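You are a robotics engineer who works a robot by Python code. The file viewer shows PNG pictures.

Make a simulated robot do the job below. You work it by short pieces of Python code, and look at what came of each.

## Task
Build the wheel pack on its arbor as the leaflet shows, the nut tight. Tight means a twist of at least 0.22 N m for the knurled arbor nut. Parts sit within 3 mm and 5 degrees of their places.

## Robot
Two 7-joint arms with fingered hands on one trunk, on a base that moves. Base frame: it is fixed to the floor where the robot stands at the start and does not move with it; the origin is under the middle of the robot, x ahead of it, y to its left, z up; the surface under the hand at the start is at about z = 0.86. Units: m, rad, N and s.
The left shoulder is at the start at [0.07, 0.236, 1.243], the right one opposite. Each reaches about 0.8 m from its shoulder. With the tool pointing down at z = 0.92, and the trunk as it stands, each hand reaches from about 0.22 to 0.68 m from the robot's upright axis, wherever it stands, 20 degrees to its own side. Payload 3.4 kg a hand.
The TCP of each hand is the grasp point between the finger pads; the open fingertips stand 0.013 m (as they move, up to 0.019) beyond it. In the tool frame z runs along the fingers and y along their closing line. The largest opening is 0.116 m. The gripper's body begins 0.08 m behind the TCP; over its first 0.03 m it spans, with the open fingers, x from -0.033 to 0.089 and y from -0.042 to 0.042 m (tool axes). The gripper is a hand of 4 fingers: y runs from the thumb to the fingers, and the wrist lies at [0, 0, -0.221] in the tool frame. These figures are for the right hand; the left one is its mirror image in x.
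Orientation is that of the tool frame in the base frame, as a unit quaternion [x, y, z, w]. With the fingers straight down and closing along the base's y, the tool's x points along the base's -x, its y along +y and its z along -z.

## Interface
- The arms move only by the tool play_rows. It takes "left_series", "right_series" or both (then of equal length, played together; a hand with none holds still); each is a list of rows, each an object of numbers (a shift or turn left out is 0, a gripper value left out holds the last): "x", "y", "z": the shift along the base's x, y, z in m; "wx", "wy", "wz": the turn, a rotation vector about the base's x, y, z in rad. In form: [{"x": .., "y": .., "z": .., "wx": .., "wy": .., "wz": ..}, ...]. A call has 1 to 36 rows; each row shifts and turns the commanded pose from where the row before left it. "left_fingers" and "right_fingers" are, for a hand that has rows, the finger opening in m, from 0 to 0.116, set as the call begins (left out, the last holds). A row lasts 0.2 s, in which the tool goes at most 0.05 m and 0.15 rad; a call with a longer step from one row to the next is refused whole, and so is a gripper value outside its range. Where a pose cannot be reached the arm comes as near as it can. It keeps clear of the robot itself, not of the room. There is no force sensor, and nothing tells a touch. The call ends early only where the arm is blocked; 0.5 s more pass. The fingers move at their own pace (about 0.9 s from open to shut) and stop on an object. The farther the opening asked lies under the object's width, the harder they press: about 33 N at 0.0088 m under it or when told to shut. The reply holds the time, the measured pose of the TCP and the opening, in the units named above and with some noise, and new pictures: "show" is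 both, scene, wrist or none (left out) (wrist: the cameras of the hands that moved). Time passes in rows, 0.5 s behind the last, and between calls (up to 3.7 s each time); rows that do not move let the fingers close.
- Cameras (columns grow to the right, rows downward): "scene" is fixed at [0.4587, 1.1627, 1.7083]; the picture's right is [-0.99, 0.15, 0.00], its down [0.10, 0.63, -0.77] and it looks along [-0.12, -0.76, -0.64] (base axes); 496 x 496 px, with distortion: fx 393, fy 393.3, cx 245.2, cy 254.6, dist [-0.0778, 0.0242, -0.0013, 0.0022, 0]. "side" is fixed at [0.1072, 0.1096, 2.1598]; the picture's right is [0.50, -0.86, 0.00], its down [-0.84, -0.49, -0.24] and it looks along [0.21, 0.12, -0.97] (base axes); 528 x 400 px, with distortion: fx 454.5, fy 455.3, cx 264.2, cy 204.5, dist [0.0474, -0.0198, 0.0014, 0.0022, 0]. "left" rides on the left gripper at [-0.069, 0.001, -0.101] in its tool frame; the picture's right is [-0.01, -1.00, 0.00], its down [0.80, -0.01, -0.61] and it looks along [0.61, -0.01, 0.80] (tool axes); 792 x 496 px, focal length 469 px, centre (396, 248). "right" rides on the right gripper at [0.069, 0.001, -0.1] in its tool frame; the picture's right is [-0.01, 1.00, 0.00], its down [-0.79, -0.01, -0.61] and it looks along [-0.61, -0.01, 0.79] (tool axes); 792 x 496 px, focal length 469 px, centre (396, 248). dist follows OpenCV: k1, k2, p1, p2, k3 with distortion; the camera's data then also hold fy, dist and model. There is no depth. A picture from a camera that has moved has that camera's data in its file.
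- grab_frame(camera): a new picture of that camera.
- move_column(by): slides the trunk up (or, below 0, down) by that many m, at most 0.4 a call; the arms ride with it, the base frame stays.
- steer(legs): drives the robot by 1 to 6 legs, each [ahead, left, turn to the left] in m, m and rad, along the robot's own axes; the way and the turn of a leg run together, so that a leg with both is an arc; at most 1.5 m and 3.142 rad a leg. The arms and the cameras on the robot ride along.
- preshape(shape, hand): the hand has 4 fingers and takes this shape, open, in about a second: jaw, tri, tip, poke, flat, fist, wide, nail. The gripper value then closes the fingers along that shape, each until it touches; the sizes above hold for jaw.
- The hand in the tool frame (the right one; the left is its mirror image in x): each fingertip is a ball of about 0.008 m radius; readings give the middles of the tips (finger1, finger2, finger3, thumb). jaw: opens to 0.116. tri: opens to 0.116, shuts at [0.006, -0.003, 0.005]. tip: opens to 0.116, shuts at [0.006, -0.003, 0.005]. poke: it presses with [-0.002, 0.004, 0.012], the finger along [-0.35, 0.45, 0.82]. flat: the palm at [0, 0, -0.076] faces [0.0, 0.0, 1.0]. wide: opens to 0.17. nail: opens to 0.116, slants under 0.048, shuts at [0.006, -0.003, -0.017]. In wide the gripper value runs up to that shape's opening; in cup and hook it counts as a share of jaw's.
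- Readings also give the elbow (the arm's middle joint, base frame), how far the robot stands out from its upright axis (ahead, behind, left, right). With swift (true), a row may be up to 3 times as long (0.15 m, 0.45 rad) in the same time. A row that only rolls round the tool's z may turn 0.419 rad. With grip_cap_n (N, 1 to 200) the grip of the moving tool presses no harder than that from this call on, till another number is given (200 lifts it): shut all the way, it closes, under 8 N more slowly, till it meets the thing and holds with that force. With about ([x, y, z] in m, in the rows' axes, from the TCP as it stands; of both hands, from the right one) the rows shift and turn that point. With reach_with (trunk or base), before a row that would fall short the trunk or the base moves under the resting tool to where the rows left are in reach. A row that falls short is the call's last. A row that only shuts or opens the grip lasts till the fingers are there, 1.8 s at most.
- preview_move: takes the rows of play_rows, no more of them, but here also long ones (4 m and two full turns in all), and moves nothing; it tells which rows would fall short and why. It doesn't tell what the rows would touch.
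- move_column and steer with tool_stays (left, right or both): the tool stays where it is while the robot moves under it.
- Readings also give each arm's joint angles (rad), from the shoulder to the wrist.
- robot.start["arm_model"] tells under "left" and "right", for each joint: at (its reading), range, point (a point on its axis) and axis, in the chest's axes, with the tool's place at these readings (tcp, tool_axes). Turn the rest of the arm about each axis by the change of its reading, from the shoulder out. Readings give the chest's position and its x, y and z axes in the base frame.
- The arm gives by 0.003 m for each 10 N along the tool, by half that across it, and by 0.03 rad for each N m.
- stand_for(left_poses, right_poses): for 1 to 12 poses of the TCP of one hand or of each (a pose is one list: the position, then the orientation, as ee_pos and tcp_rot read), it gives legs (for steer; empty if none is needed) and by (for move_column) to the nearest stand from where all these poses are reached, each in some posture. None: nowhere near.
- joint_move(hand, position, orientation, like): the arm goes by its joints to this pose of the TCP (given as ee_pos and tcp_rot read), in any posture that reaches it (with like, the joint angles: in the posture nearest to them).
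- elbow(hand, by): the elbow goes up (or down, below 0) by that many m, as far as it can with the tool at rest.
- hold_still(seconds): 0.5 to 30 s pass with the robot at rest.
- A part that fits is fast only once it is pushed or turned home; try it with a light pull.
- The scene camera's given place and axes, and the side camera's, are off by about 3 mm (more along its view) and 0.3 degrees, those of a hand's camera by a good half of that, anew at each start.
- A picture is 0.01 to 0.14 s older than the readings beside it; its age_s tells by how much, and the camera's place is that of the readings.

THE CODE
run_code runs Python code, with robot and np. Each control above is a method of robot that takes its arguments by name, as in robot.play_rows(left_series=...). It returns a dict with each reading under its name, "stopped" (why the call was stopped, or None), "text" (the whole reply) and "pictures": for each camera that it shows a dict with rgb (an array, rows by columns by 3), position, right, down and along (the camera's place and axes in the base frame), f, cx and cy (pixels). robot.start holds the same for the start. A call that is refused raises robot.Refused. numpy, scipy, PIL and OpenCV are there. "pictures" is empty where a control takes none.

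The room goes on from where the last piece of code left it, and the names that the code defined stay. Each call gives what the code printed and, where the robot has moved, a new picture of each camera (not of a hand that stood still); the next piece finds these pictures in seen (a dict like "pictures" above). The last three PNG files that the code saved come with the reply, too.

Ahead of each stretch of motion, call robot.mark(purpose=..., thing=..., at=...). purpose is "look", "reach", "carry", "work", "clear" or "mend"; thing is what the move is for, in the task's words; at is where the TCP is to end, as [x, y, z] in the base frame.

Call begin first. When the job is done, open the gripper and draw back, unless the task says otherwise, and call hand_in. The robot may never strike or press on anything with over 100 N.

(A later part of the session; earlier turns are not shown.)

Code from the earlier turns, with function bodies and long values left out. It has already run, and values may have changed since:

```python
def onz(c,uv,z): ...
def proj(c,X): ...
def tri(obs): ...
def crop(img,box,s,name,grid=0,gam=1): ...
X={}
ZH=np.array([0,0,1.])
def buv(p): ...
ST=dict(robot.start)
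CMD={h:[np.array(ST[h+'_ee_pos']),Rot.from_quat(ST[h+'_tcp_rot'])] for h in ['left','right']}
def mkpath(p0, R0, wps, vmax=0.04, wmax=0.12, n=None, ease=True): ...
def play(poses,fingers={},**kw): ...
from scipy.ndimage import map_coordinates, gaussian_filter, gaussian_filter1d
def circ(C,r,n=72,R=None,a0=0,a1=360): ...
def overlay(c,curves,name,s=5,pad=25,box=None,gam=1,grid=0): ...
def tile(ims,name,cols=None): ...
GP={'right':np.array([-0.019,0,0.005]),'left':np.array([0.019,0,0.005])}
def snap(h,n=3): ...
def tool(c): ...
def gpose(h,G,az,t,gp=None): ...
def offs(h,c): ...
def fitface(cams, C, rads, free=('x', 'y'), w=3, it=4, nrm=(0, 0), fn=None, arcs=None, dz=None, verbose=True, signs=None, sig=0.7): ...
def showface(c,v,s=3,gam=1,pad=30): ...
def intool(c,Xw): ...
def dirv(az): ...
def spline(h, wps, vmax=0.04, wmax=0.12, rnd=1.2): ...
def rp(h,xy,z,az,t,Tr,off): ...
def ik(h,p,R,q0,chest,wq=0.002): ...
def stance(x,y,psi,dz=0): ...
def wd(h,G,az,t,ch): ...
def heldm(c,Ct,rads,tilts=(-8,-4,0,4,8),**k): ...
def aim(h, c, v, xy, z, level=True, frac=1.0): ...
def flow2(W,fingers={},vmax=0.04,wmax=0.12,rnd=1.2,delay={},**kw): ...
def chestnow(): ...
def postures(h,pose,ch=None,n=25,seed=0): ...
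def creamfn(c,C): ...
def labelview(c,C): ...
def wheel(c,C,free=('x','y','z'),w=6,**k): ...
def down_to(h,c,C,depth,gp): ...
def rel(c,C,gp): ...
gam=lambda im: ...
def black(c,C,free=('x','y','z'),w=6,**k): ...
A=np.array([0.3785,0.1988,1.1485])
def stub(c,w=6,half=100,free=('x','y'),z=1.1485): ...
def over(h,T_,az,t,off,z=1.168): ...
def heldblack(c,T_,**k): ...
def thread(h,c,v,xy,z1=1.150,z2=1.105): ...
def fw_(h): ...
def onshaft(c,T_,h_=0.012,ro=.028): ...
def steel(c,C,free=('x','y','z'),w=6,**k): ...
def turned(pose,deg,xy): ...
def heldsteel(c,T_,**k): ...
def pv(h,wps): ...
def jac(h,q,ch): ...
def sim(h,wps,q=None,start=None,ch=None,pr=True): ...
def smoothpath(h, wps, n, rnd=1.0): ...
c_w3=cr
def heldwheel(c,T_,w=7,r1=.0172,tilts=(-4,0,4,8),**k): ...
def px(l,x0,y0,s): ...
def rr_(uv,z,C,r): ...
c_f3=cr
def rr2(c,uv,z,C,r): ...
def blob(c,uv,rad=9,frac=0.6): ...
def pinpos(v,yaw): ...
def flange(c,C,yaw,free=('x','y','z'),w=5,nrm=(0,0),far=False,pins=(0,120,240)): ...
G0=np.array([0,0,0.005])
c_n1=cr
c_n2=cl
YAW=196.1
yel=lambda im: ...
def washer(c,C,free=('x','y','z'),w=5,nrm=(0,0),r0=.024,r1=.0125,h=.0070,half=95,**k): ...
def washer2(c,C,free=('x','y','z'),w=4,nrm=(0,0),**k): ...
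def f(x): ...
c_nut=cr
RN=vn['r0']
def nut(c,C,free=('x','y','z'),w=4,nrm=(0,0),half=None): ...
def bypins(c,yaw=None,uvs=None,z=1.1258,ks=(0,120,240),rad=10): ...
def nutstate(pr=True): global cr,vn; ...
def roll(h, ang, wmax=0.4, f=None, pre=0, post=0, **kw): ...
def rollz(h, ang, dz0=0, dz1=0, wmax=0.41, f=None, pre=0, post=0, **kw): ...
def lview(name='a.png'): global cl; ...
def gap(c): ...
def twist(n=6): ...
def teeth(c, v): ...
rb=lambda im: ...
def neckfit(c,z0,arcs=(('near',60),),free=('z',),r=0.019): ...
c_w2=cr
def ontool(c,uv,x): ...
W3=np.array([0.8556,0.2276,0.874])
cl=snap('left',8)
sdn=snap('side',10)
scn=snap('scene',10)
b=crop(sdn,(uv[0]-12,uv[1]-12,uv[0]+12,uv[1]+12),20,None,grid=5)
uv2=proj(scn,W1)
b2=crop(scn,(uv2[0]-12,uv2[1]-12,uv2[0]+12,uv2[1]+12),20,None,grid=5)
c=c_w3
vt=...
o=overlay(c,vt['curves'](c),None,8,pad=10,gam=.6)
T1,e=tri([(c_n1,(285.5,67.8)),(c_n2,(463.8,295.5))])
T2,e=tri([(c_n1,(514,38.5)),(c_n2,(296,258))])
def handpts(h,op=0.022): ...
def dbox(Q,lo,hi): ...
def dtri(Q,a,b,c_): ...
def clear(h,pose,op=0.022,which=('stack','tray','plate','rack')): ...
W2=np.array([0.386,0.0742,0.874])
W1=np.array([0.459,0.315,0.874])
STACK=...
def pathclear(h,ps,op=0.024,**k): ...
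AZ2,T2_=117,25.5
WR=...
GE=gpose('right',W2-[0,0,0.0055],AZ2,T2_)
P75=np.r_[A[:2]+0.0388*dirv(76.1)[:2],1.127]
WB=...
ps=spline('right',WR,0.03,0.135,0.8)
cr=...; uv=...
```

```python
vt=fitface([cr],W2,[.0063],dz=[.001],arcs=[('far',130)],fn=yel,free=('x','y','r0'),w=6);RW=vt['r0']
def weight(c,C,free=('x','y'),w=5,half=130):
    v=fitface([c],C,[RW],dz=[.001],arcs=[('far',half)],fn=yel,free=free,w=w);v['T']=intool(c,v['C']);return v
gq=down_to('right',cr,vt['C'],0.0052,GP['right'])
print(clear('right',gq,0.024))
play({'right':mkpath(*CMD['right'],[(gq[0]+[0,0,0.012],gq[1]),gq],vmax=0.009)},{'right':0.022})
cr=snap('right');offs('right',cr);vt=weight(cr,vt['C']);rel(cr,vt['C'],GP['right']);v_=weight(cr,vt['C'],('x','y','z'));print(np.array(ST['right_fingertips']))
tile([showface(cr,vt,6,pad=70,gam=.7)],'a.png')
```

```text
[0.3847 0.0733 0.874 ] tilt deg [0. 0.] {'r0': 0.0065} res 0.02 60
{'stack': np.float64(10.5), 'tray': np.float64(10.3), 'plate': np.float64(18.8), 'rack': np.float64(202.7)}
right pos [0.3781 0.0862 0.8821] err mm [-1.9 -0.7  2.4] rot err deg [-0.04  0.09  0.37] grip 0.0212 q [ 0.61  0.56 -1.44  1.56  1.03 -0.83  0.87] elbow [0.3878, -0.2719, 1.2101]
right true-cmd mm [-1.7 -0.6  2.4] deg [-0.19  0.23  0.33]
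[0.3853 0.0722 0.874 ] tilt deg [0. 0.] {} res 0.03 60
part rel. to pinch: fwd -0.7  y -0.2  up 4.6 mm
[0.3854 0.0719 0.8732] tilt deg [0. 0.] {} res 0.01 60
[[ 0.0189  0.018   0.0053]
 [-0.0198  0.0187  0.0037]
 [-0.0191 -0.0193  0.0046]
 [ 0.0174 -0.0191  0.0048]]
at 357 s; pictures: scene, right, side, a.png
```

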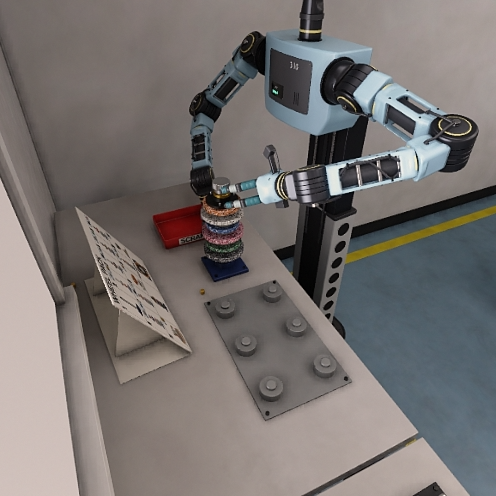

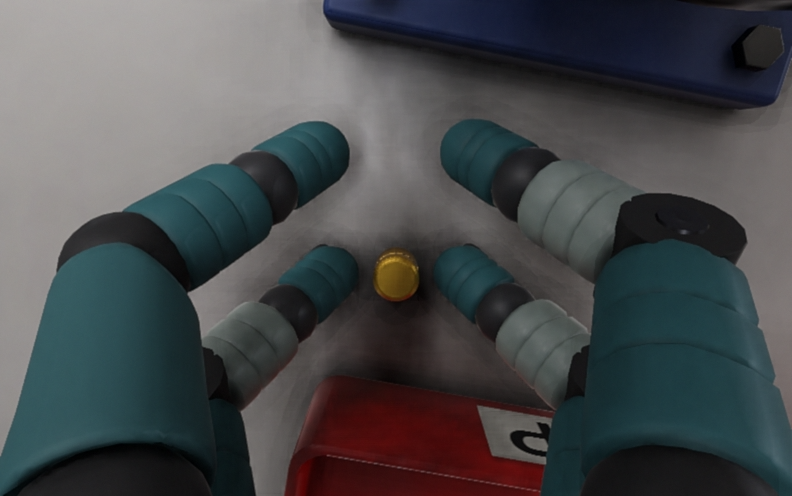

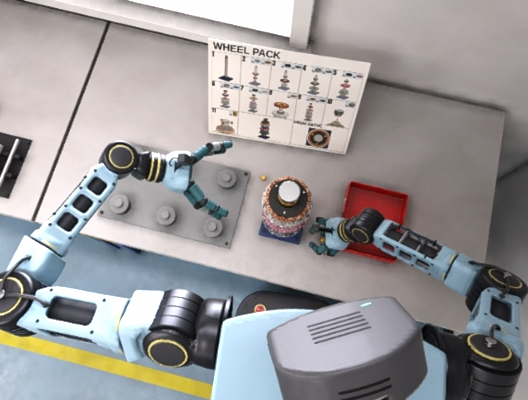

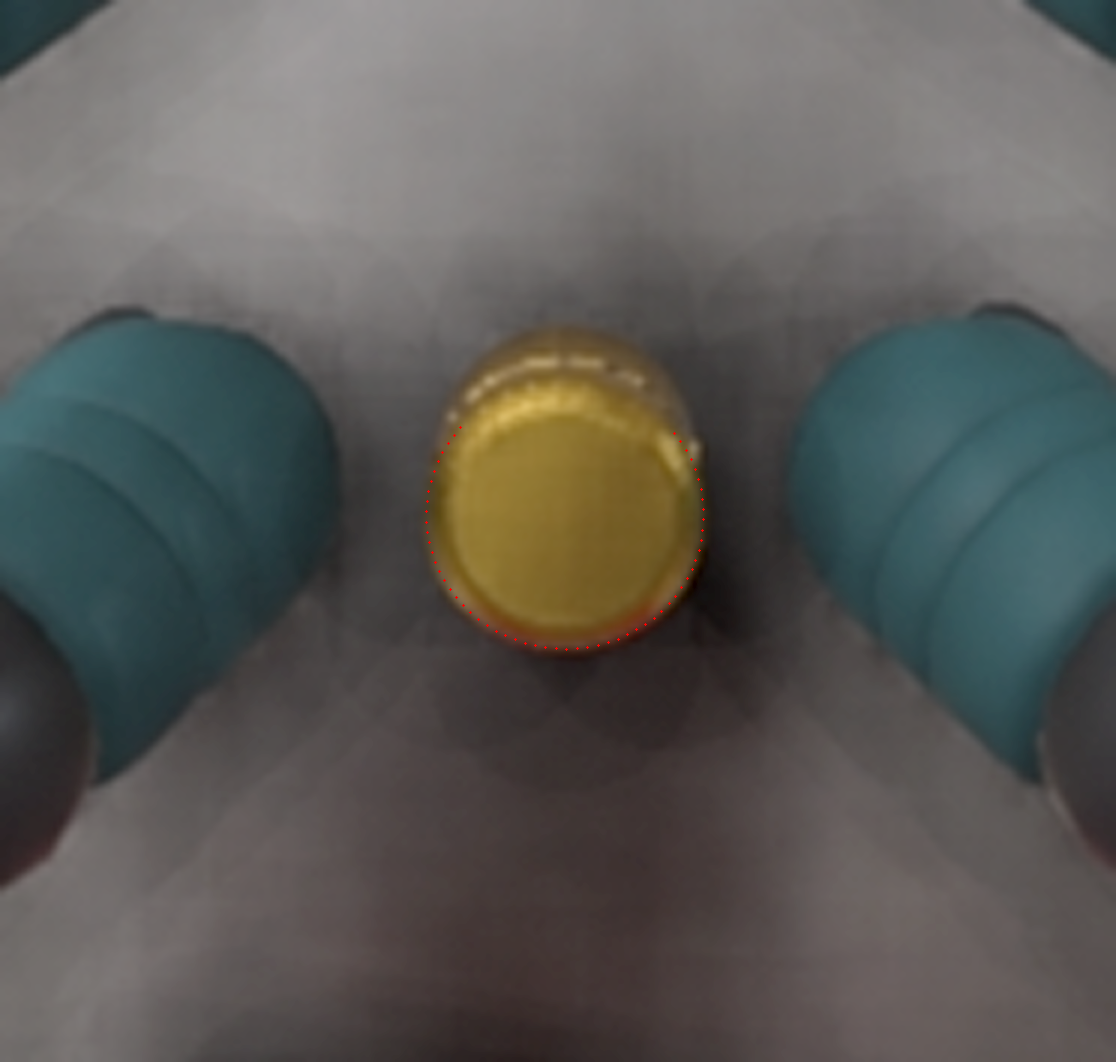

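```python
gq=(CMD['right'][0]+[0,0,-0.0005]-0.0003*fw_('right'),CMD['right'][1])
play({'right':[gq]*3},{'right':0.003},grip_cap_n=14)
cr=snap('right');vt=weight(cr,vt['C'],half=45);rel(cr,vt['C'],GP['right']);print(np.array(ST['right_fingertips']));im1=showface(cr,vt,6,pad=60,gam=.7)
robot.mark(purpose='carry',thing='brass weight',at=gpose('right',P75,76,T2_)[0].tolist())
play({'right':mkpath(*CMD['right'],[(CMD['right'][0]+[0,0,0.02]-0.004*fw_('right'),None)],vmax=0.007)})
cr=snap('right');p,R=tool(cr);vt=weight(cr,p+R.apply(vt['T']),half=45);rel(cr,vt['C'],GP['right']);print(np.array(ST['right_fingertips']))
tile([im1,showface(cr,vt,6,pad=60,gam=.7)],'a.png')
```

```text
right pos [0.3775 0.0869 0.881 ] err mm [-2.7  0.3  1.8] rot err deg [-0.26  0.26  0.16] grip 0.0073 q [ 0.61  0.55 -1.44  1.56  1.03 -0.84  0.87] elbow [0.3865, -0.2749, 1.2116]
[0.3856 0.0704 0.874 ] tilt deg [0. 0.] {} res 0.05 60
part rel. to pinch: fwd -2.0  y -1.2  up 5.4 mm
[[ 0.019   0.0042  0.0019]
 [-0.0182  0.0096  0.0042]
 [-0.0191 -0.013   0.0032]
 [ 0.0185 -0.0065  0.0027]]
right pos [0.3818 0.083  0.8984] err mm [-0.2 -0.1 -0.8] rot err deg [-0.05 -0.   -0.01] grip 0.0073 q [ 0.64  0.6  -1.45  1.64  1.04 -0.86  0.91] elbow [0.3927, -0.2845, 1.219]
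[0.3881 0.0651 0.8927] tilt deg [0. 0.] {} res 0.03 60
part rel. to pinch: fwd -2.2  y -1.1  up 5.4 mm
[[ 0.019   0.0042  0.0019]
 [-0.0187  0.01    0.0028]
 [-0.0188 -0.0119  0.0041]
 [ 0.0178 -0.0062  0.0018]]
at 360 s; pictures: scene, right, side, a.png
```

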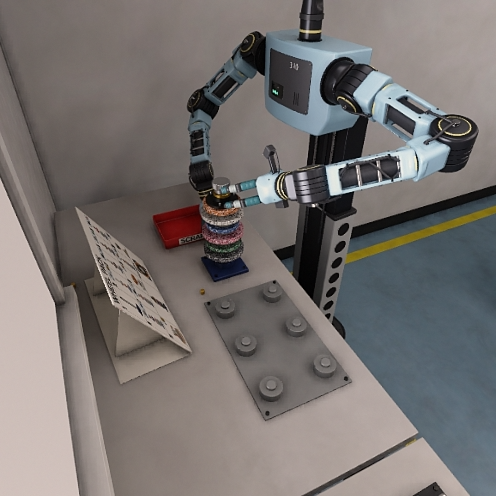

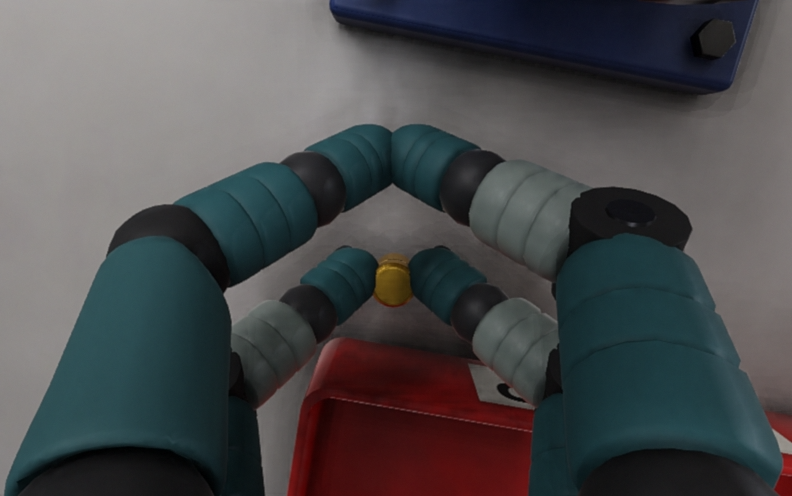

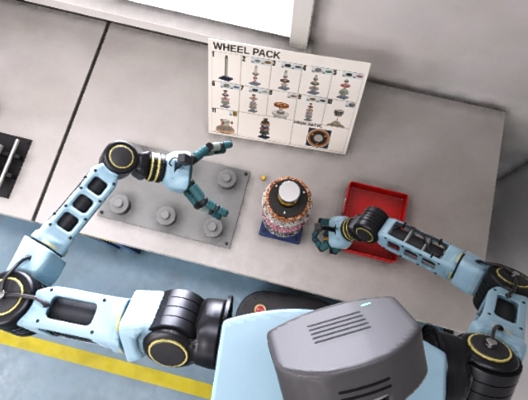

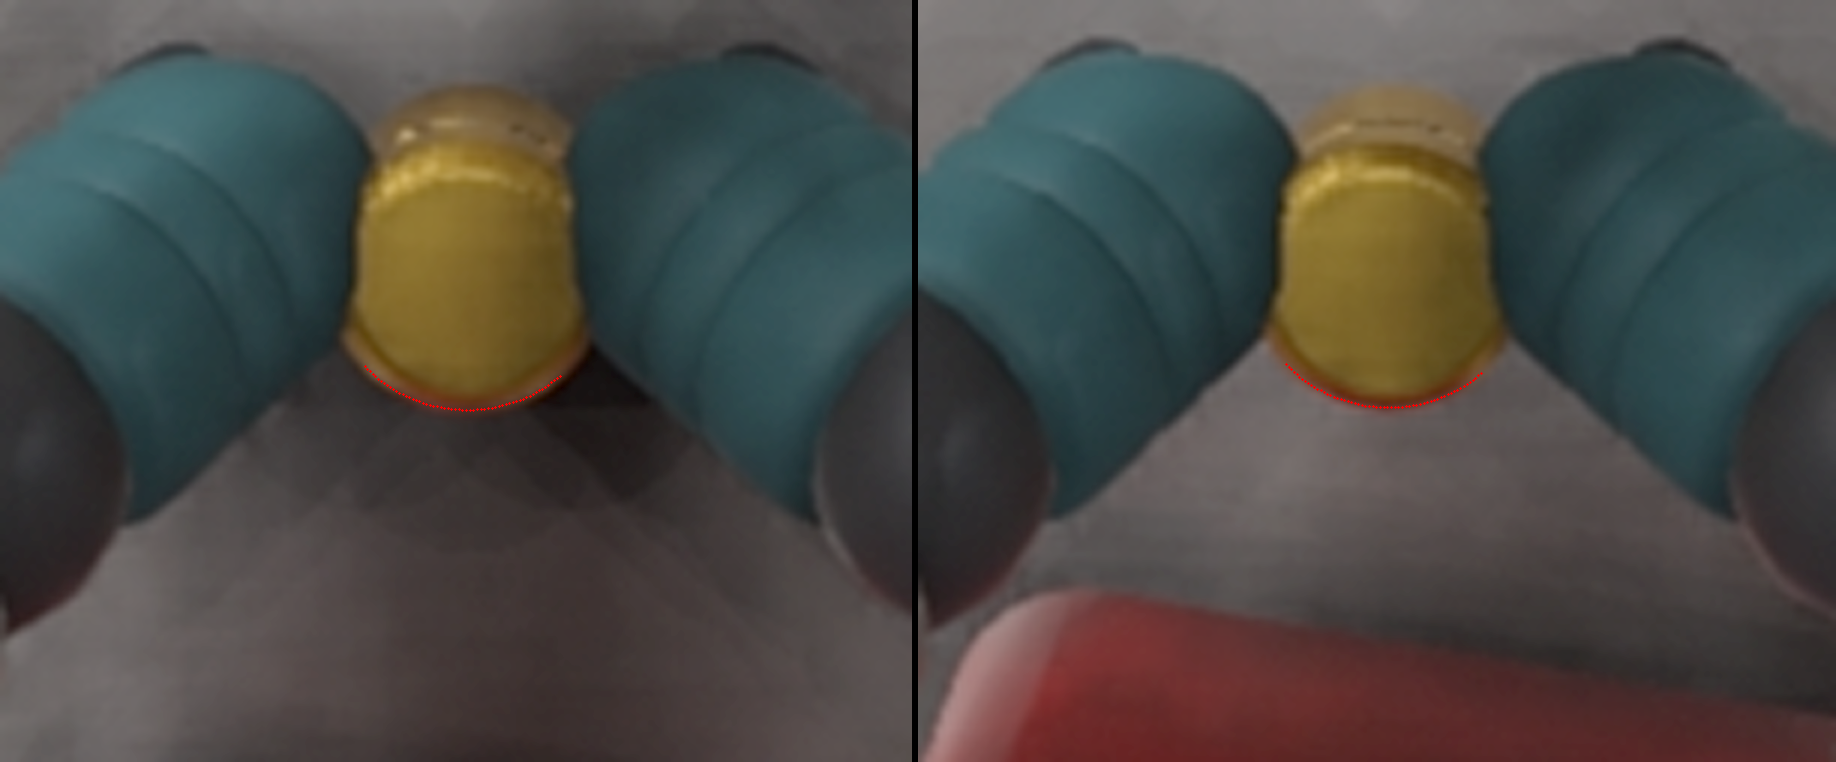

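```python
Tg=vt['T'].copy();print(Tg)
def handdist(pl,pr,ol=0.136,orr=0.008):
    a=handpts('left',ol);b=handpts('right',orr);Qa=pl[0]+pl[1].apply(a[:,:3]);Qb=pr[0]+pr[1].apply(b[:,:3])
    return (np.linalg.norm(Qa[:,None]-Qb[None],axis=2)-a[:,3,None]-b[None,:,3]).min()
AF=np.array([0.3788,0.1993]);PIN=lambda k:np.r_[AF+0.0388*dirv(YAW+k)[:2],1.1258]
YAW=196.2;P_=PIN(240);z0=np.zeros(3)
WR=[rp('right',W2-0.03*dirv(AZ2),0.99,AZ2,T2_,Tg,z0),rp('right',[0.397,0.055],1.12,107,T2_,Tg,z0),rp('right',[0.395,0.13],1.215,88,T2_,Tg,z0),rp('right',P_+0.004*dirv(76),1.215,76.2,T2_,Tg,z0),rp('right',P_+0.004*dirv(76),1.166,76.2,T2_,Tg,z0)]
GE=rp('right',P_,1.1325,76.2,T2_,Tg,z0)
ps=spline('right',WR,0.03,0.12,0.9);pathclear('right',ps,0.008);print(clear('right',GE,0.008,which=('side',)),min(handdist(CMD['left'],p) for p in ps+[GE]))
print(min((p+R.apply(Tg))[2]-0.014-1.1735 for p,R in ps if np.linalg.norm((p+R.apply(Tg))[:2]-AF)<0.034))
if pv('right',ps[::2]+[ps[-1],GE]):
    play({'right':ps})
    cr=snap('right');offs('right',cr);cl=snap('left',6)
    uv=proj(cr,P_);crop(cr,(240,150,560,440),4,'a.png',grid=20,gam=0.6)
    crop(cl,(300,0,500,160),6,'b.png',gam=.7,grid=10)
```

```text
[-0.0187 -0.0011 -0.0008]
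least clearance mm (row): {'stack': (9.8, 18), 'tray': (15.4, 0), 'plate': (46.7, 0), 'rack': (216.5, 0)} of 19
{'nut': np.float64(2.0)} 0.05949787845204778
0.02633841941859605
right every row is in reach
right pos [0.3939 0.2565 1.1732] err mm [-0.2 -0.8 -0.1] rot err deg [-0.24  0.18  0.27] grip 0.0072 q [ 1.14  0.13 -1.31  1.75  0.94 -1.45  2.13] elbow [0.4448, -0.125, 1.307]
right true-cmd mm [ 0.8 -0.9 -0.5] deg [-0.12  0.22  0.43]
at 365 s; pictures: scene, right, side, a.png, b.png
```

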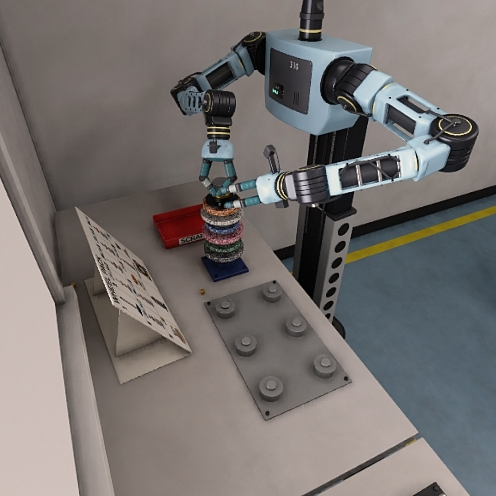

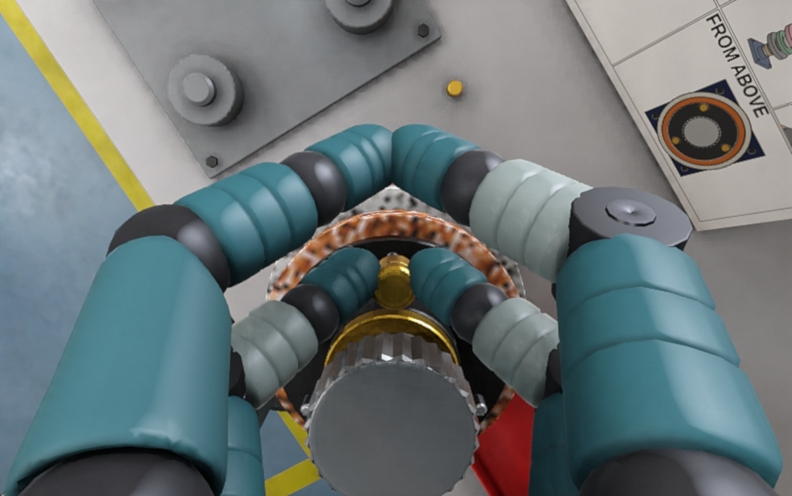

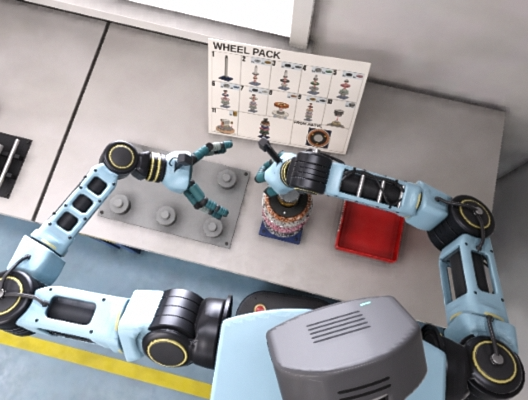

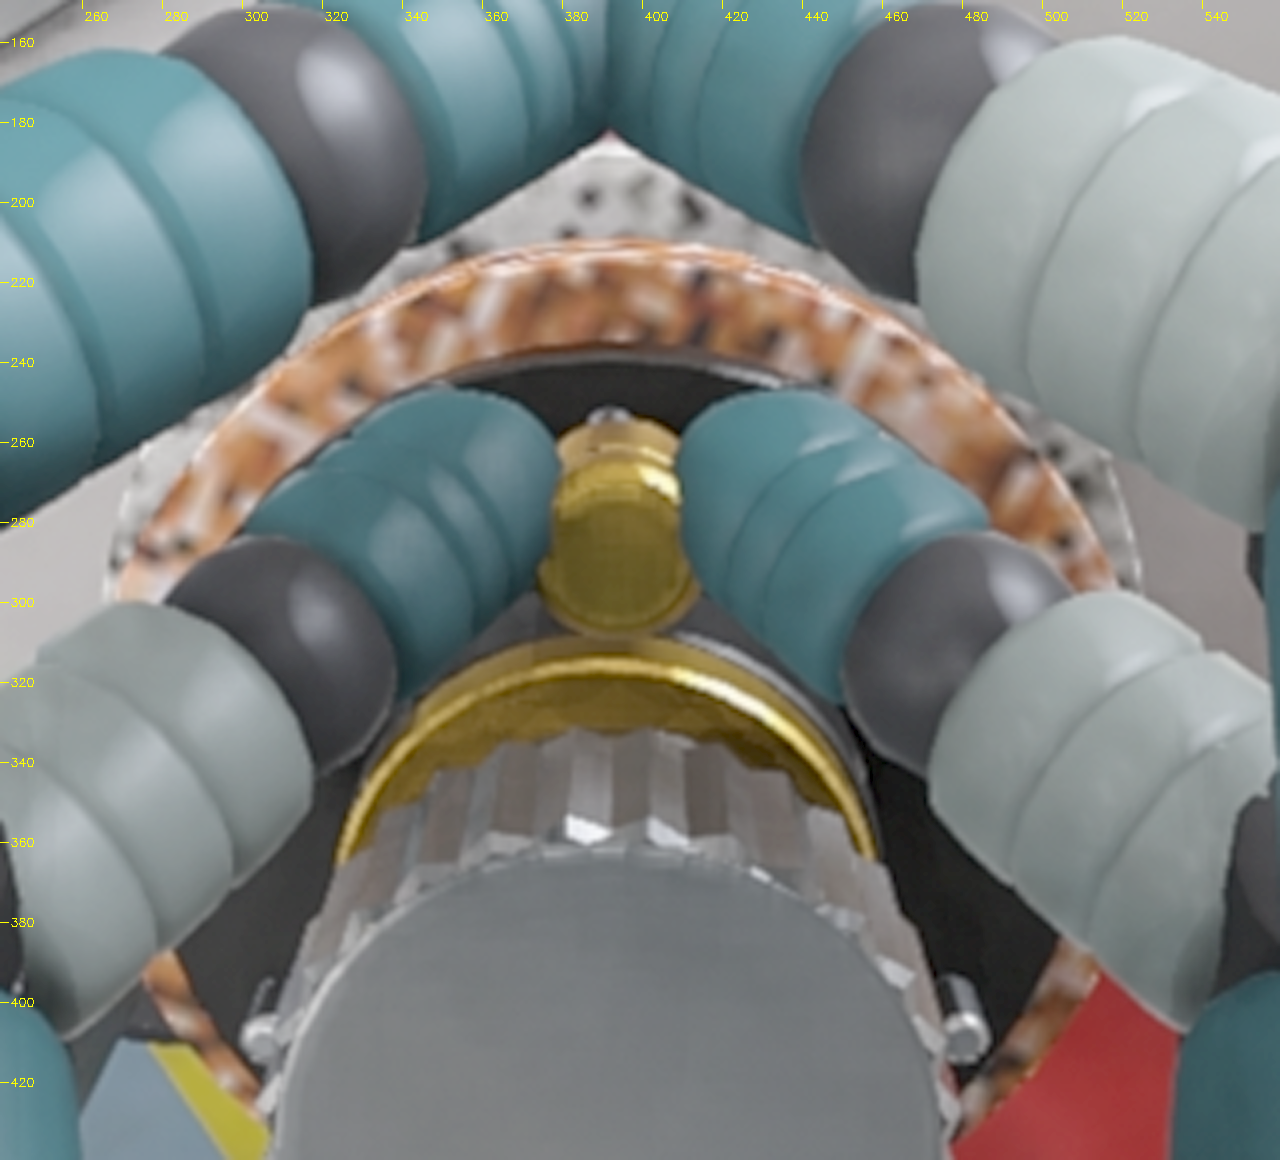

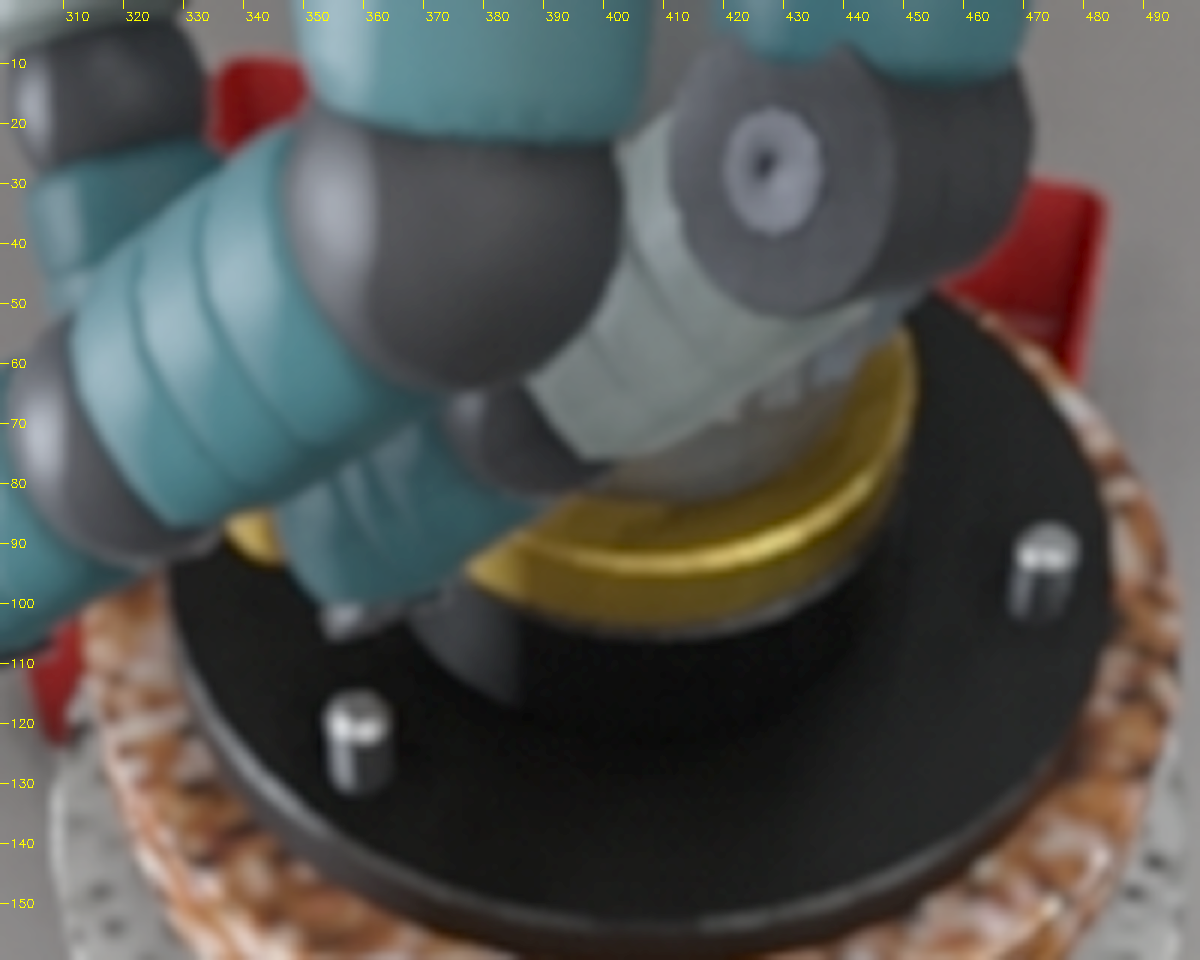

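```python
ZD=1.1185;ZP=1.1255;HW=0.014
def wfit(c,T_,w=4):
    p,R=tool(c);C=p+R.apply(T_);bl=lambda im:im[...,0]-im[...,2]*0.8
    v=fitface([c],C,[RW],dz=[.001],arcs=[('far',45)],fn=bl,free=('x','y'),w=w,verbose=False)
    b=fitface([c],v['C'],[RW],dz=[HW-0.0006],arcs=[('near',42)],fn=bl,free=('x','y'),w=w,verbose=False)
    v['B']=b['C']-ZH*HW;v['T']=intool(c,v['C']);v['TB']=intool(c,v['B']);cv=v['curves'];v['curves']=lambda c:cv(c)+b['curves'](c)
    d=v['B']-v['C'];y=R.apply([0,1,0]);fw=np.cross(ZH,y);fw*=np.sign(fw@R.apply([0,0,1]))
    print('weight top',v['C'],'bottom',v['B'],'bottom vs top: fwd %.2f, y %.2f mm'%(d@fw*1e3,d@y*1e3),'T',np.round(v['T']*1e3,2),'res %.2f %.2f'%(v['res'],b['res']));return v
def rimline(c,azc,half=14,C=None):
    # the bright chamfer line of the flange's rim
    C=np.r_[AF if C is None else C[:2],ZD-0.0004];im=c['rgb'].astype(float)[...,2];out=[]
    for a in np.linspace(azc-half,azc+half,29):
        rs=np.linspace(0.0415,0.0495,81);uv=proj(c,C+rs[:,None]*dirv(a));pr=gaussian_filter1d(map_coordinates(im,[uv[:,1],uv[:,0]],order=1),2)
        k=np.argmax(np.gradient(pr)[:70]*(np.minimum.accumulate(pr)[:70]<np.percentile(pr,30)+5)*(np.maximum.accumulate(pr)[:70]<pr[:10].mean()+45));out.append(C+rs[k]*dirv(a))
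    return np.array(out)
vt=wfit(cr,Tg)
foot=onz(cr,(391.7,251.0),ZD);Pa=foot-0.0025*dirv(76.2);print('pin by its foot',Pa)
o=np.array([onz(cr,uv,ZP)[:2] for uv in [(480.6,409.0),(304.3,409.0)]]);print('other pins',o,'apart',np.linalg.norm(o[0]-o[1]),'->',0.0388*3**.5)
m=o.mean(0);d=o[0]-o[1];d/=np.linalg.norm(d);nrm_=np.array([-d[1],d[0]]);print('pin by the others',m+nrm_*0.0582,'azimuth',np.degrees(np.arctan2(nrm_[1],nrm_[0])))
rl=rimline(cr,76.2);print('rim radius seen',np.round(np.linalg.norm(rl[:,:2]-AF,axis=1)*1e3,1))
vn=fitface([cr],np.r_[AF,1.1725],[RN],arcs=[('near',110)],free=('x','y','z'),w=6)
overlay(cr,vt['curves'](cr)+[circ(np.r_[Pa[:2],ZD],.0025,24),rl],'a.png',10,box=(340,225,450,320),gam=.6);
```

```text
weight top [0.39   0.239  1.1655] bottom [0.3902 0.2392 1.1515] bottom vs top: fwd 0.25, y 0.17 mm T [-19.43  -0.75  -1.14] res 0.25 0.25
pin by its foot [0.3883 0.2373 1.1185]
other pins [[0.4076 0.172 ]
 [0.3411 0.1883]] apart 0.06846632540926721 -> 0.06720357133367244
pin by the others [0.3882 0.2367] azimuth 76.2220641013508
rim radius seen [45.7 45.8 45.8 45.9 45.9 46.  45.9 45.8 45.8 45.7 45.8 47.8 47.8 47.7 47.8 45.8 45.8 47.8 47.7 47.7 47.7 47.8 47.8 47.7 45.8 47.6 47.6 47.5 47.5]
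[0.3798 0.1995 1.1745] tilt deg [0. 0.] {} res 0.62 60
at 365 s; pictures: a.png
```

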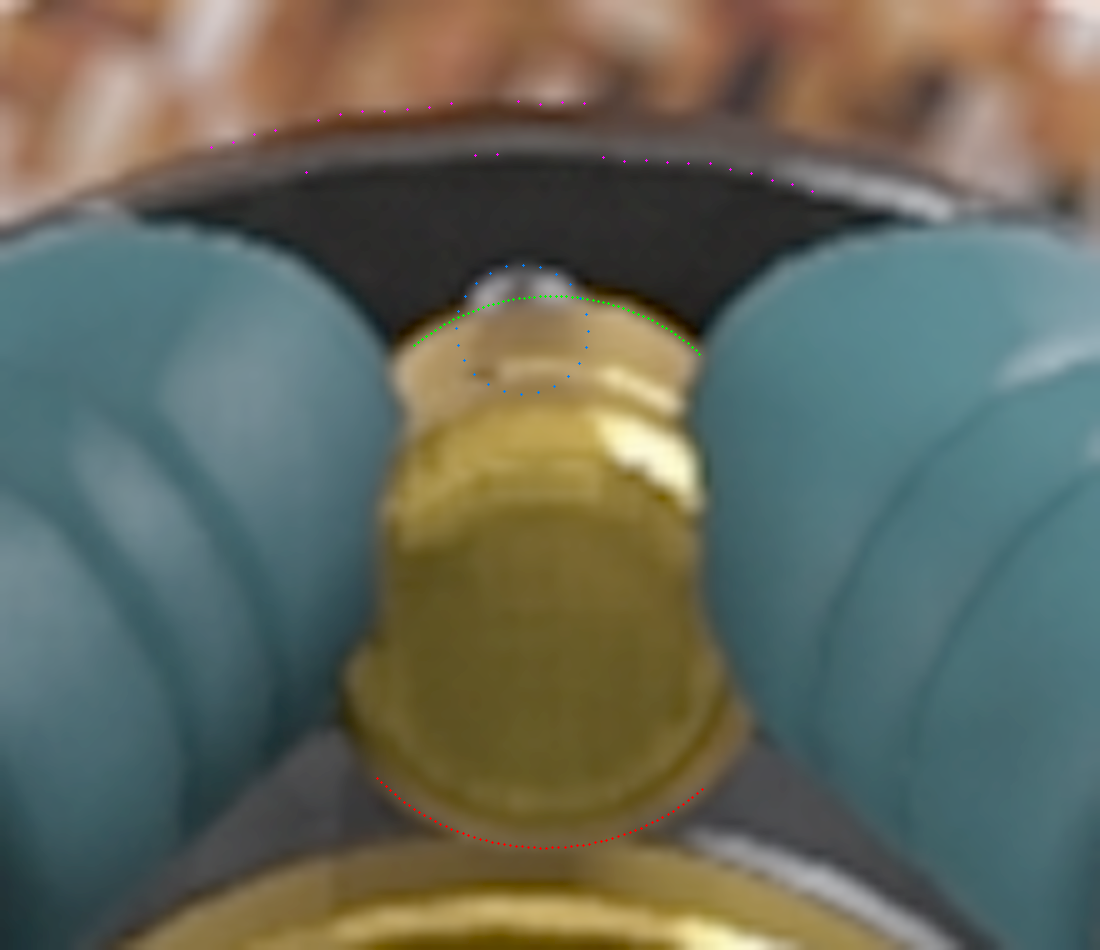

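```python
def rimline(c,azc,half=12,zd=ZD):
    C=np.r_[AF,zd];im=c['rgb'].astype(float).mean(-1);out=[]
    for a in np.linspace(azc-half,azc+half,25):
        rs=np.linspace(0.042,0.050,161);uv=proj(c,C+rs[:,None]*dirv(a));pr=gaussian_filter1d(map_coordinates(im,[uv[:,1],uv[:,0]],order=1),3)
        g_=np.gradient(pr);k0=np.argmin(pr[:90]);pk=[k for k in range(k0+1,158) if g_[k]>g_[k-1] and g_[k]>=g_[k+1] and g_[k]>0.35]
        if pk:out.append((a,rs[pk[0]]))
    return np.array(out)
def refs(c,k,zd):
    # what marks the flange's place in this picture: rim radius at the pin, nut axis sideways
    az=YAW+k;rl=rimline(c,az,zd=zd);rr=np.median(rl[:,1])
    vn=fitface([c],np.r_[AF,1.1735],[RN],arcs=[('near',100)],free=('x','y','z'),w=6,verbose=False)
    vw_=fitface([c],np.r_[AF,zd+0.0222],[.024],dz=[.007],arcs=[('near',40)],fn=yel,free=('x','y'),w=4,verbose=False)
    e=dirv(az)[:2];t_=dirv(az+90)[:2]
    print('rim %.2f mm (spread %.2f, n %d) | nut radial %.2f side %.2f z %.4f res %.2f | washer radial %.2f side %.2f'%(rr*1e3,np.std(rl[:,1])*1e3,len(rl),(vn['C'][:2]-AF)@e*1e3,(vn['C'][:2]-AF)@t_*1e3,vn['z'],vn['res'],(vw_['C'][:2]-AF)@e*1e3,(vw_['C'][:2]-AF)@t_*1e3))
    return rr,(vn['C'][:2]-AF)@t_,vn,vw_
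def rs_(P,k): d=np.array(P)[:2]-AF;return np.round([d@dirv(YAW+k)[:2]*1e3,d@dirv(YAW+k+90)[:2]*1e3],2)
refs(cr,240,1.1205);Pa=onz(cr,(391.7,251.0),1.1205)-0.0025*dirv(76.2);print('pin',rs_(Pa,240),'weight',rs_(vt['B'],240))
c_h1=cr
d=np.r_[Pa[:2],1.1305]-vt['B']
play({'right':mkpath(*CMD['right'],[(CMD['right'][0]+d*[1,1,0.5],None),(CMD['right'][0]+d,None)],vmax=0.008)})
cr=snap('right',5);offs('right',cr);vt=wfit(cr,vt['T']);rf=refs(cr,240,1.1205);print('weight',rs_(vt['B'],240));print(np.array(ST['right_fingertips']))
cl=snap('left',6)
overlay(cr,vt['curves'](cr)+rf[2]['curves'](cr)+rf[3]['curves'](cr),'a.png',5,box=(270,200,520,440),gam=.6,grid=20);crop(cl,(300,40,440,160),8,'b.png',gam=.7,grid=10);
```

```text
rim 46.30 mm (spread 0.09, n 25) | nut radial -0.39 side -0.64 z 1.1727 res 0.59 | washer radial 1.14 side 0.07
pin [39.57 -0.15] weight [41.51 -1.54]
right pos [0.3926 0.2555 1.1519] err mm [ 0.3 -0.2 -0.4] rot err deg [-0.24  0.18  0.27] grip 0.0072 q [ 1.1   0.14 -1.34  1.75  0.9  -1.42  2.13] elbow [0.4406, -0.13, 1.298]
right true-cmd mm [ 0.3 -1.  -0.5] deg [-0.14  0.22  0.46]
weight top [0.3877 0.2372 1.1446] bottom [0.3879 0.2376 1.1306] bottom vs top: fwd 0.46, y 0.15 mm T [-19.6   -0.77  -1.22] res 0.01 0.01
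rim 46.05 mm (spread 0.89, n 25) | nut radial -0.66 side -0.48 z 1.1727 res 0.61 | washer radial 1.05 side 0.19
weight [39.37  0.31]
[[ 0.019   0.0042  0.0019]
 [-0.0187  0.01    0.0028]
 [-0.0188 -0.0119  0.0041]
 [ 0.0178 -0.0062  0.0018]]
at 366 s; pictures: scene, right, side, a.png, b.png
```

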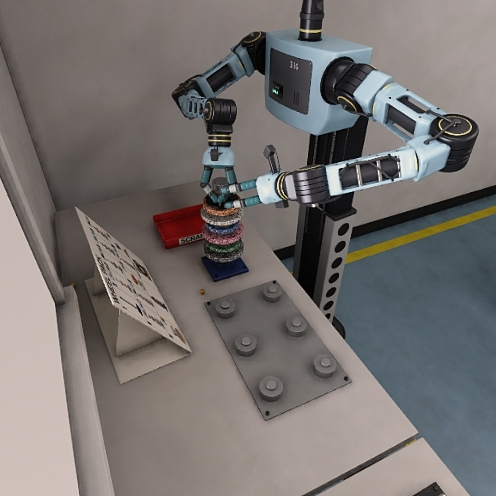

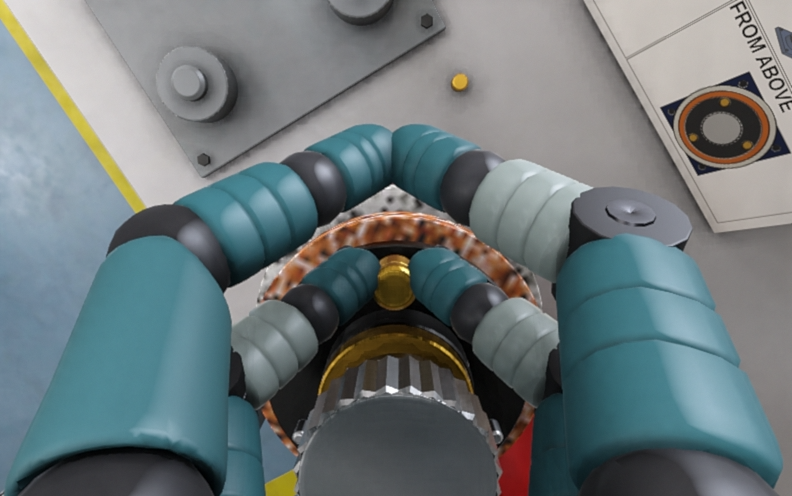

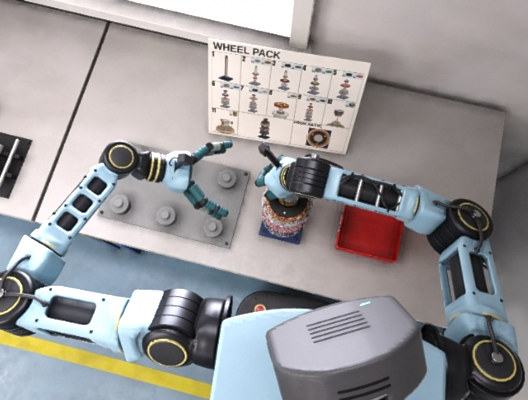

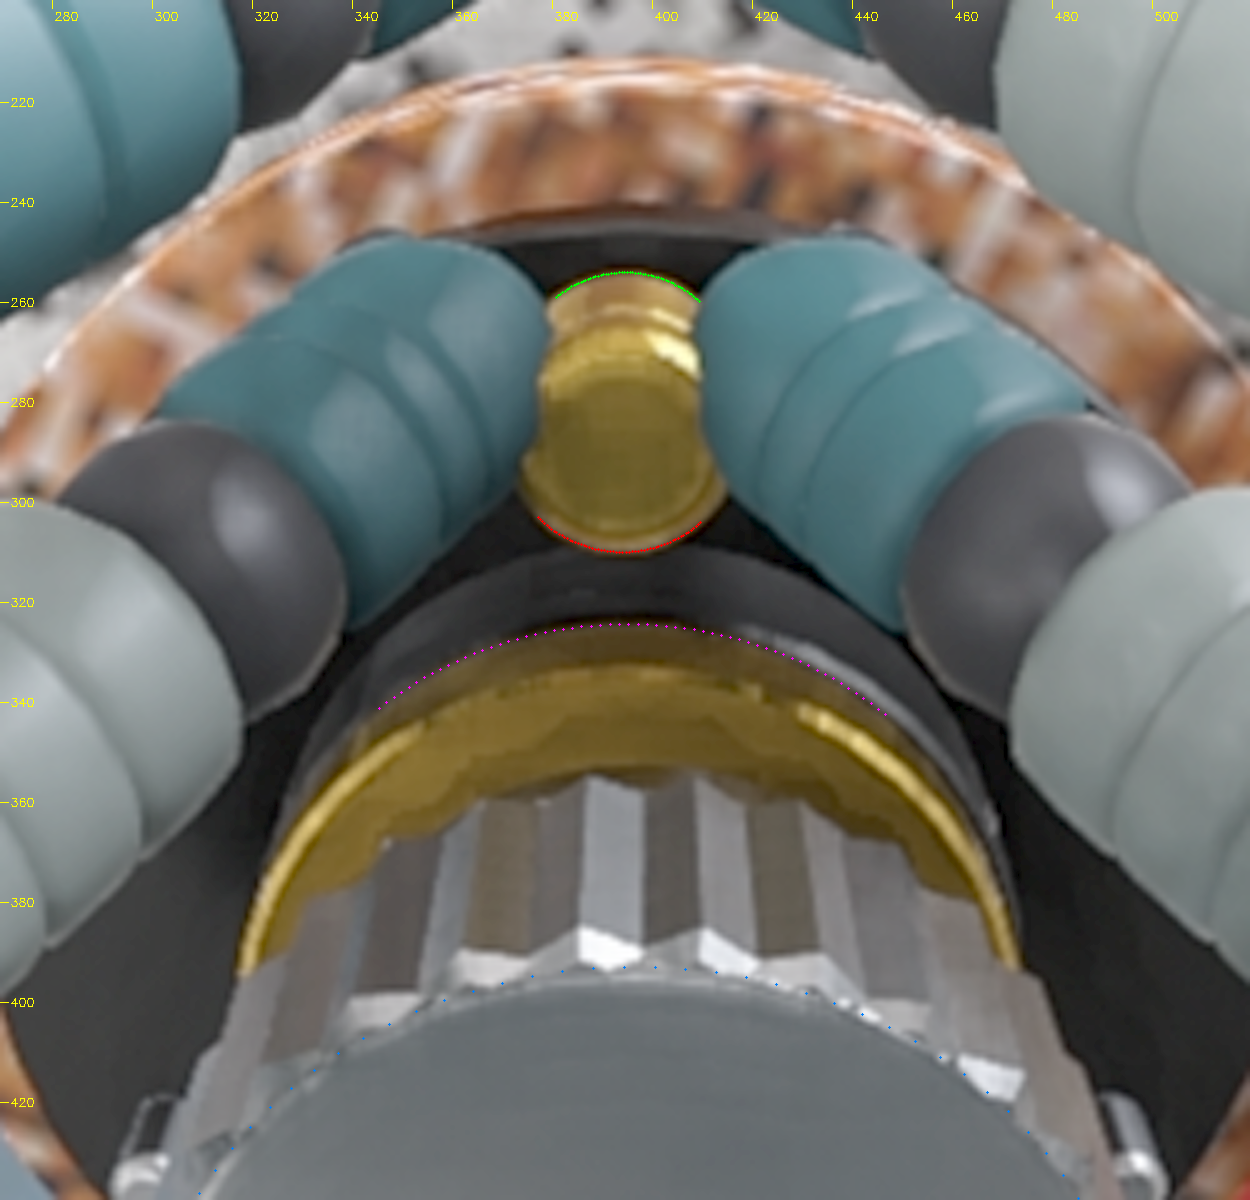

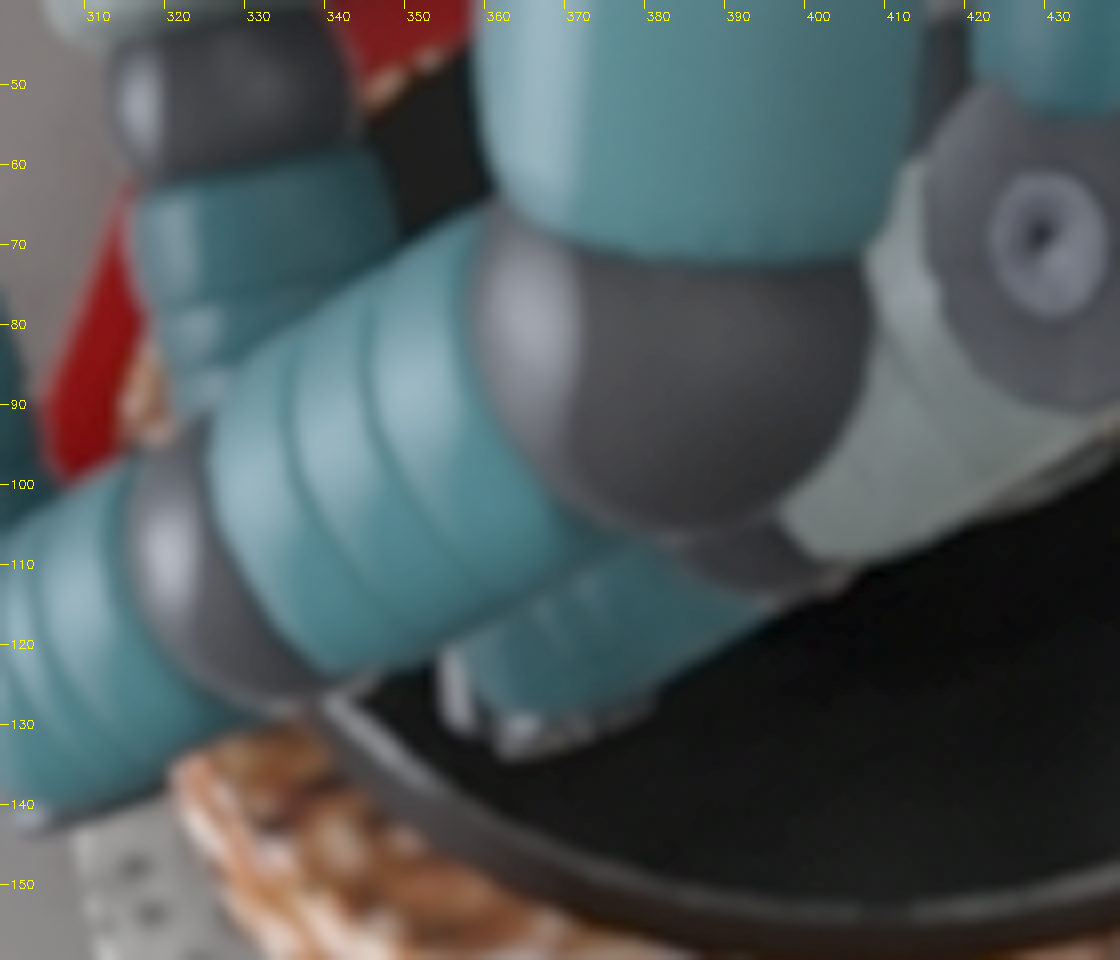

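```python
def wstate(k,name='a.png',zd=1.1205):
    global cr,vt,rf
    cr=snap('right',5);offs('right',cr);vt=wfit(cr,vt['T']);rf=refs(cr,k,zd);print('weight',rs_(vt['B'],k));print(np.array(ST['right_fingertips']))
    overlay(cr,vt['curves'](cr)+rf[2]['curves'](cr)+rf[3]['curves'](cr),name,6,box=(310,215,480,370),gam=.6,grid=20)
robot.mark(purpose='work',thing='brass weight',at=(CMD['right'][0]-[0,0,0.012]).tolist())
play({'right':mkpath(*CMD['right'],[(CMD['right'][0]-0.0003*dirv(YAW+240+90)-[0,0,0.0085],None)],vmax=0.003)})
wstate(240)
```

```text
right pos [0.3923 0.2543 1.1458] err mm [-0.3 -1.4  2. ] rot err deg [-0.24  0.18  0.27] grip 0.0072 q [ 1.09  0.14 -1.35  1.74  0.89 -1.4   2.12] elbow [0.4375, -0.1332, 1.2942]
right true-cmd mm [-0.7 -2.4  1.1] deg [-0.16  0.33  0.39]
weight top [0.3869 0.2357 1.1376] bottom [0.3871 0.236  1.1236] bottom vs top: fwd 0.33, y 0.13 mm T [-19.66  -0.73  -1.25] res 0.01 0.20
rim 45.20 mm (spread 0.93, n 24) | nut radial -0.84 side -0.02 z 1.1744 res 0.69 | washer radial 0.09 side 0.62
weight [37.59  0.73]
[[ 0.019   0.0042  0.0019]
 [-0.0187  0.01    0.0028]
 [-0.0188 -0.0119  0.0041]
 [ 0.0178 -0.0062  0.0018]]
at 367 s; pictures: scene, right, side, a.png
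```

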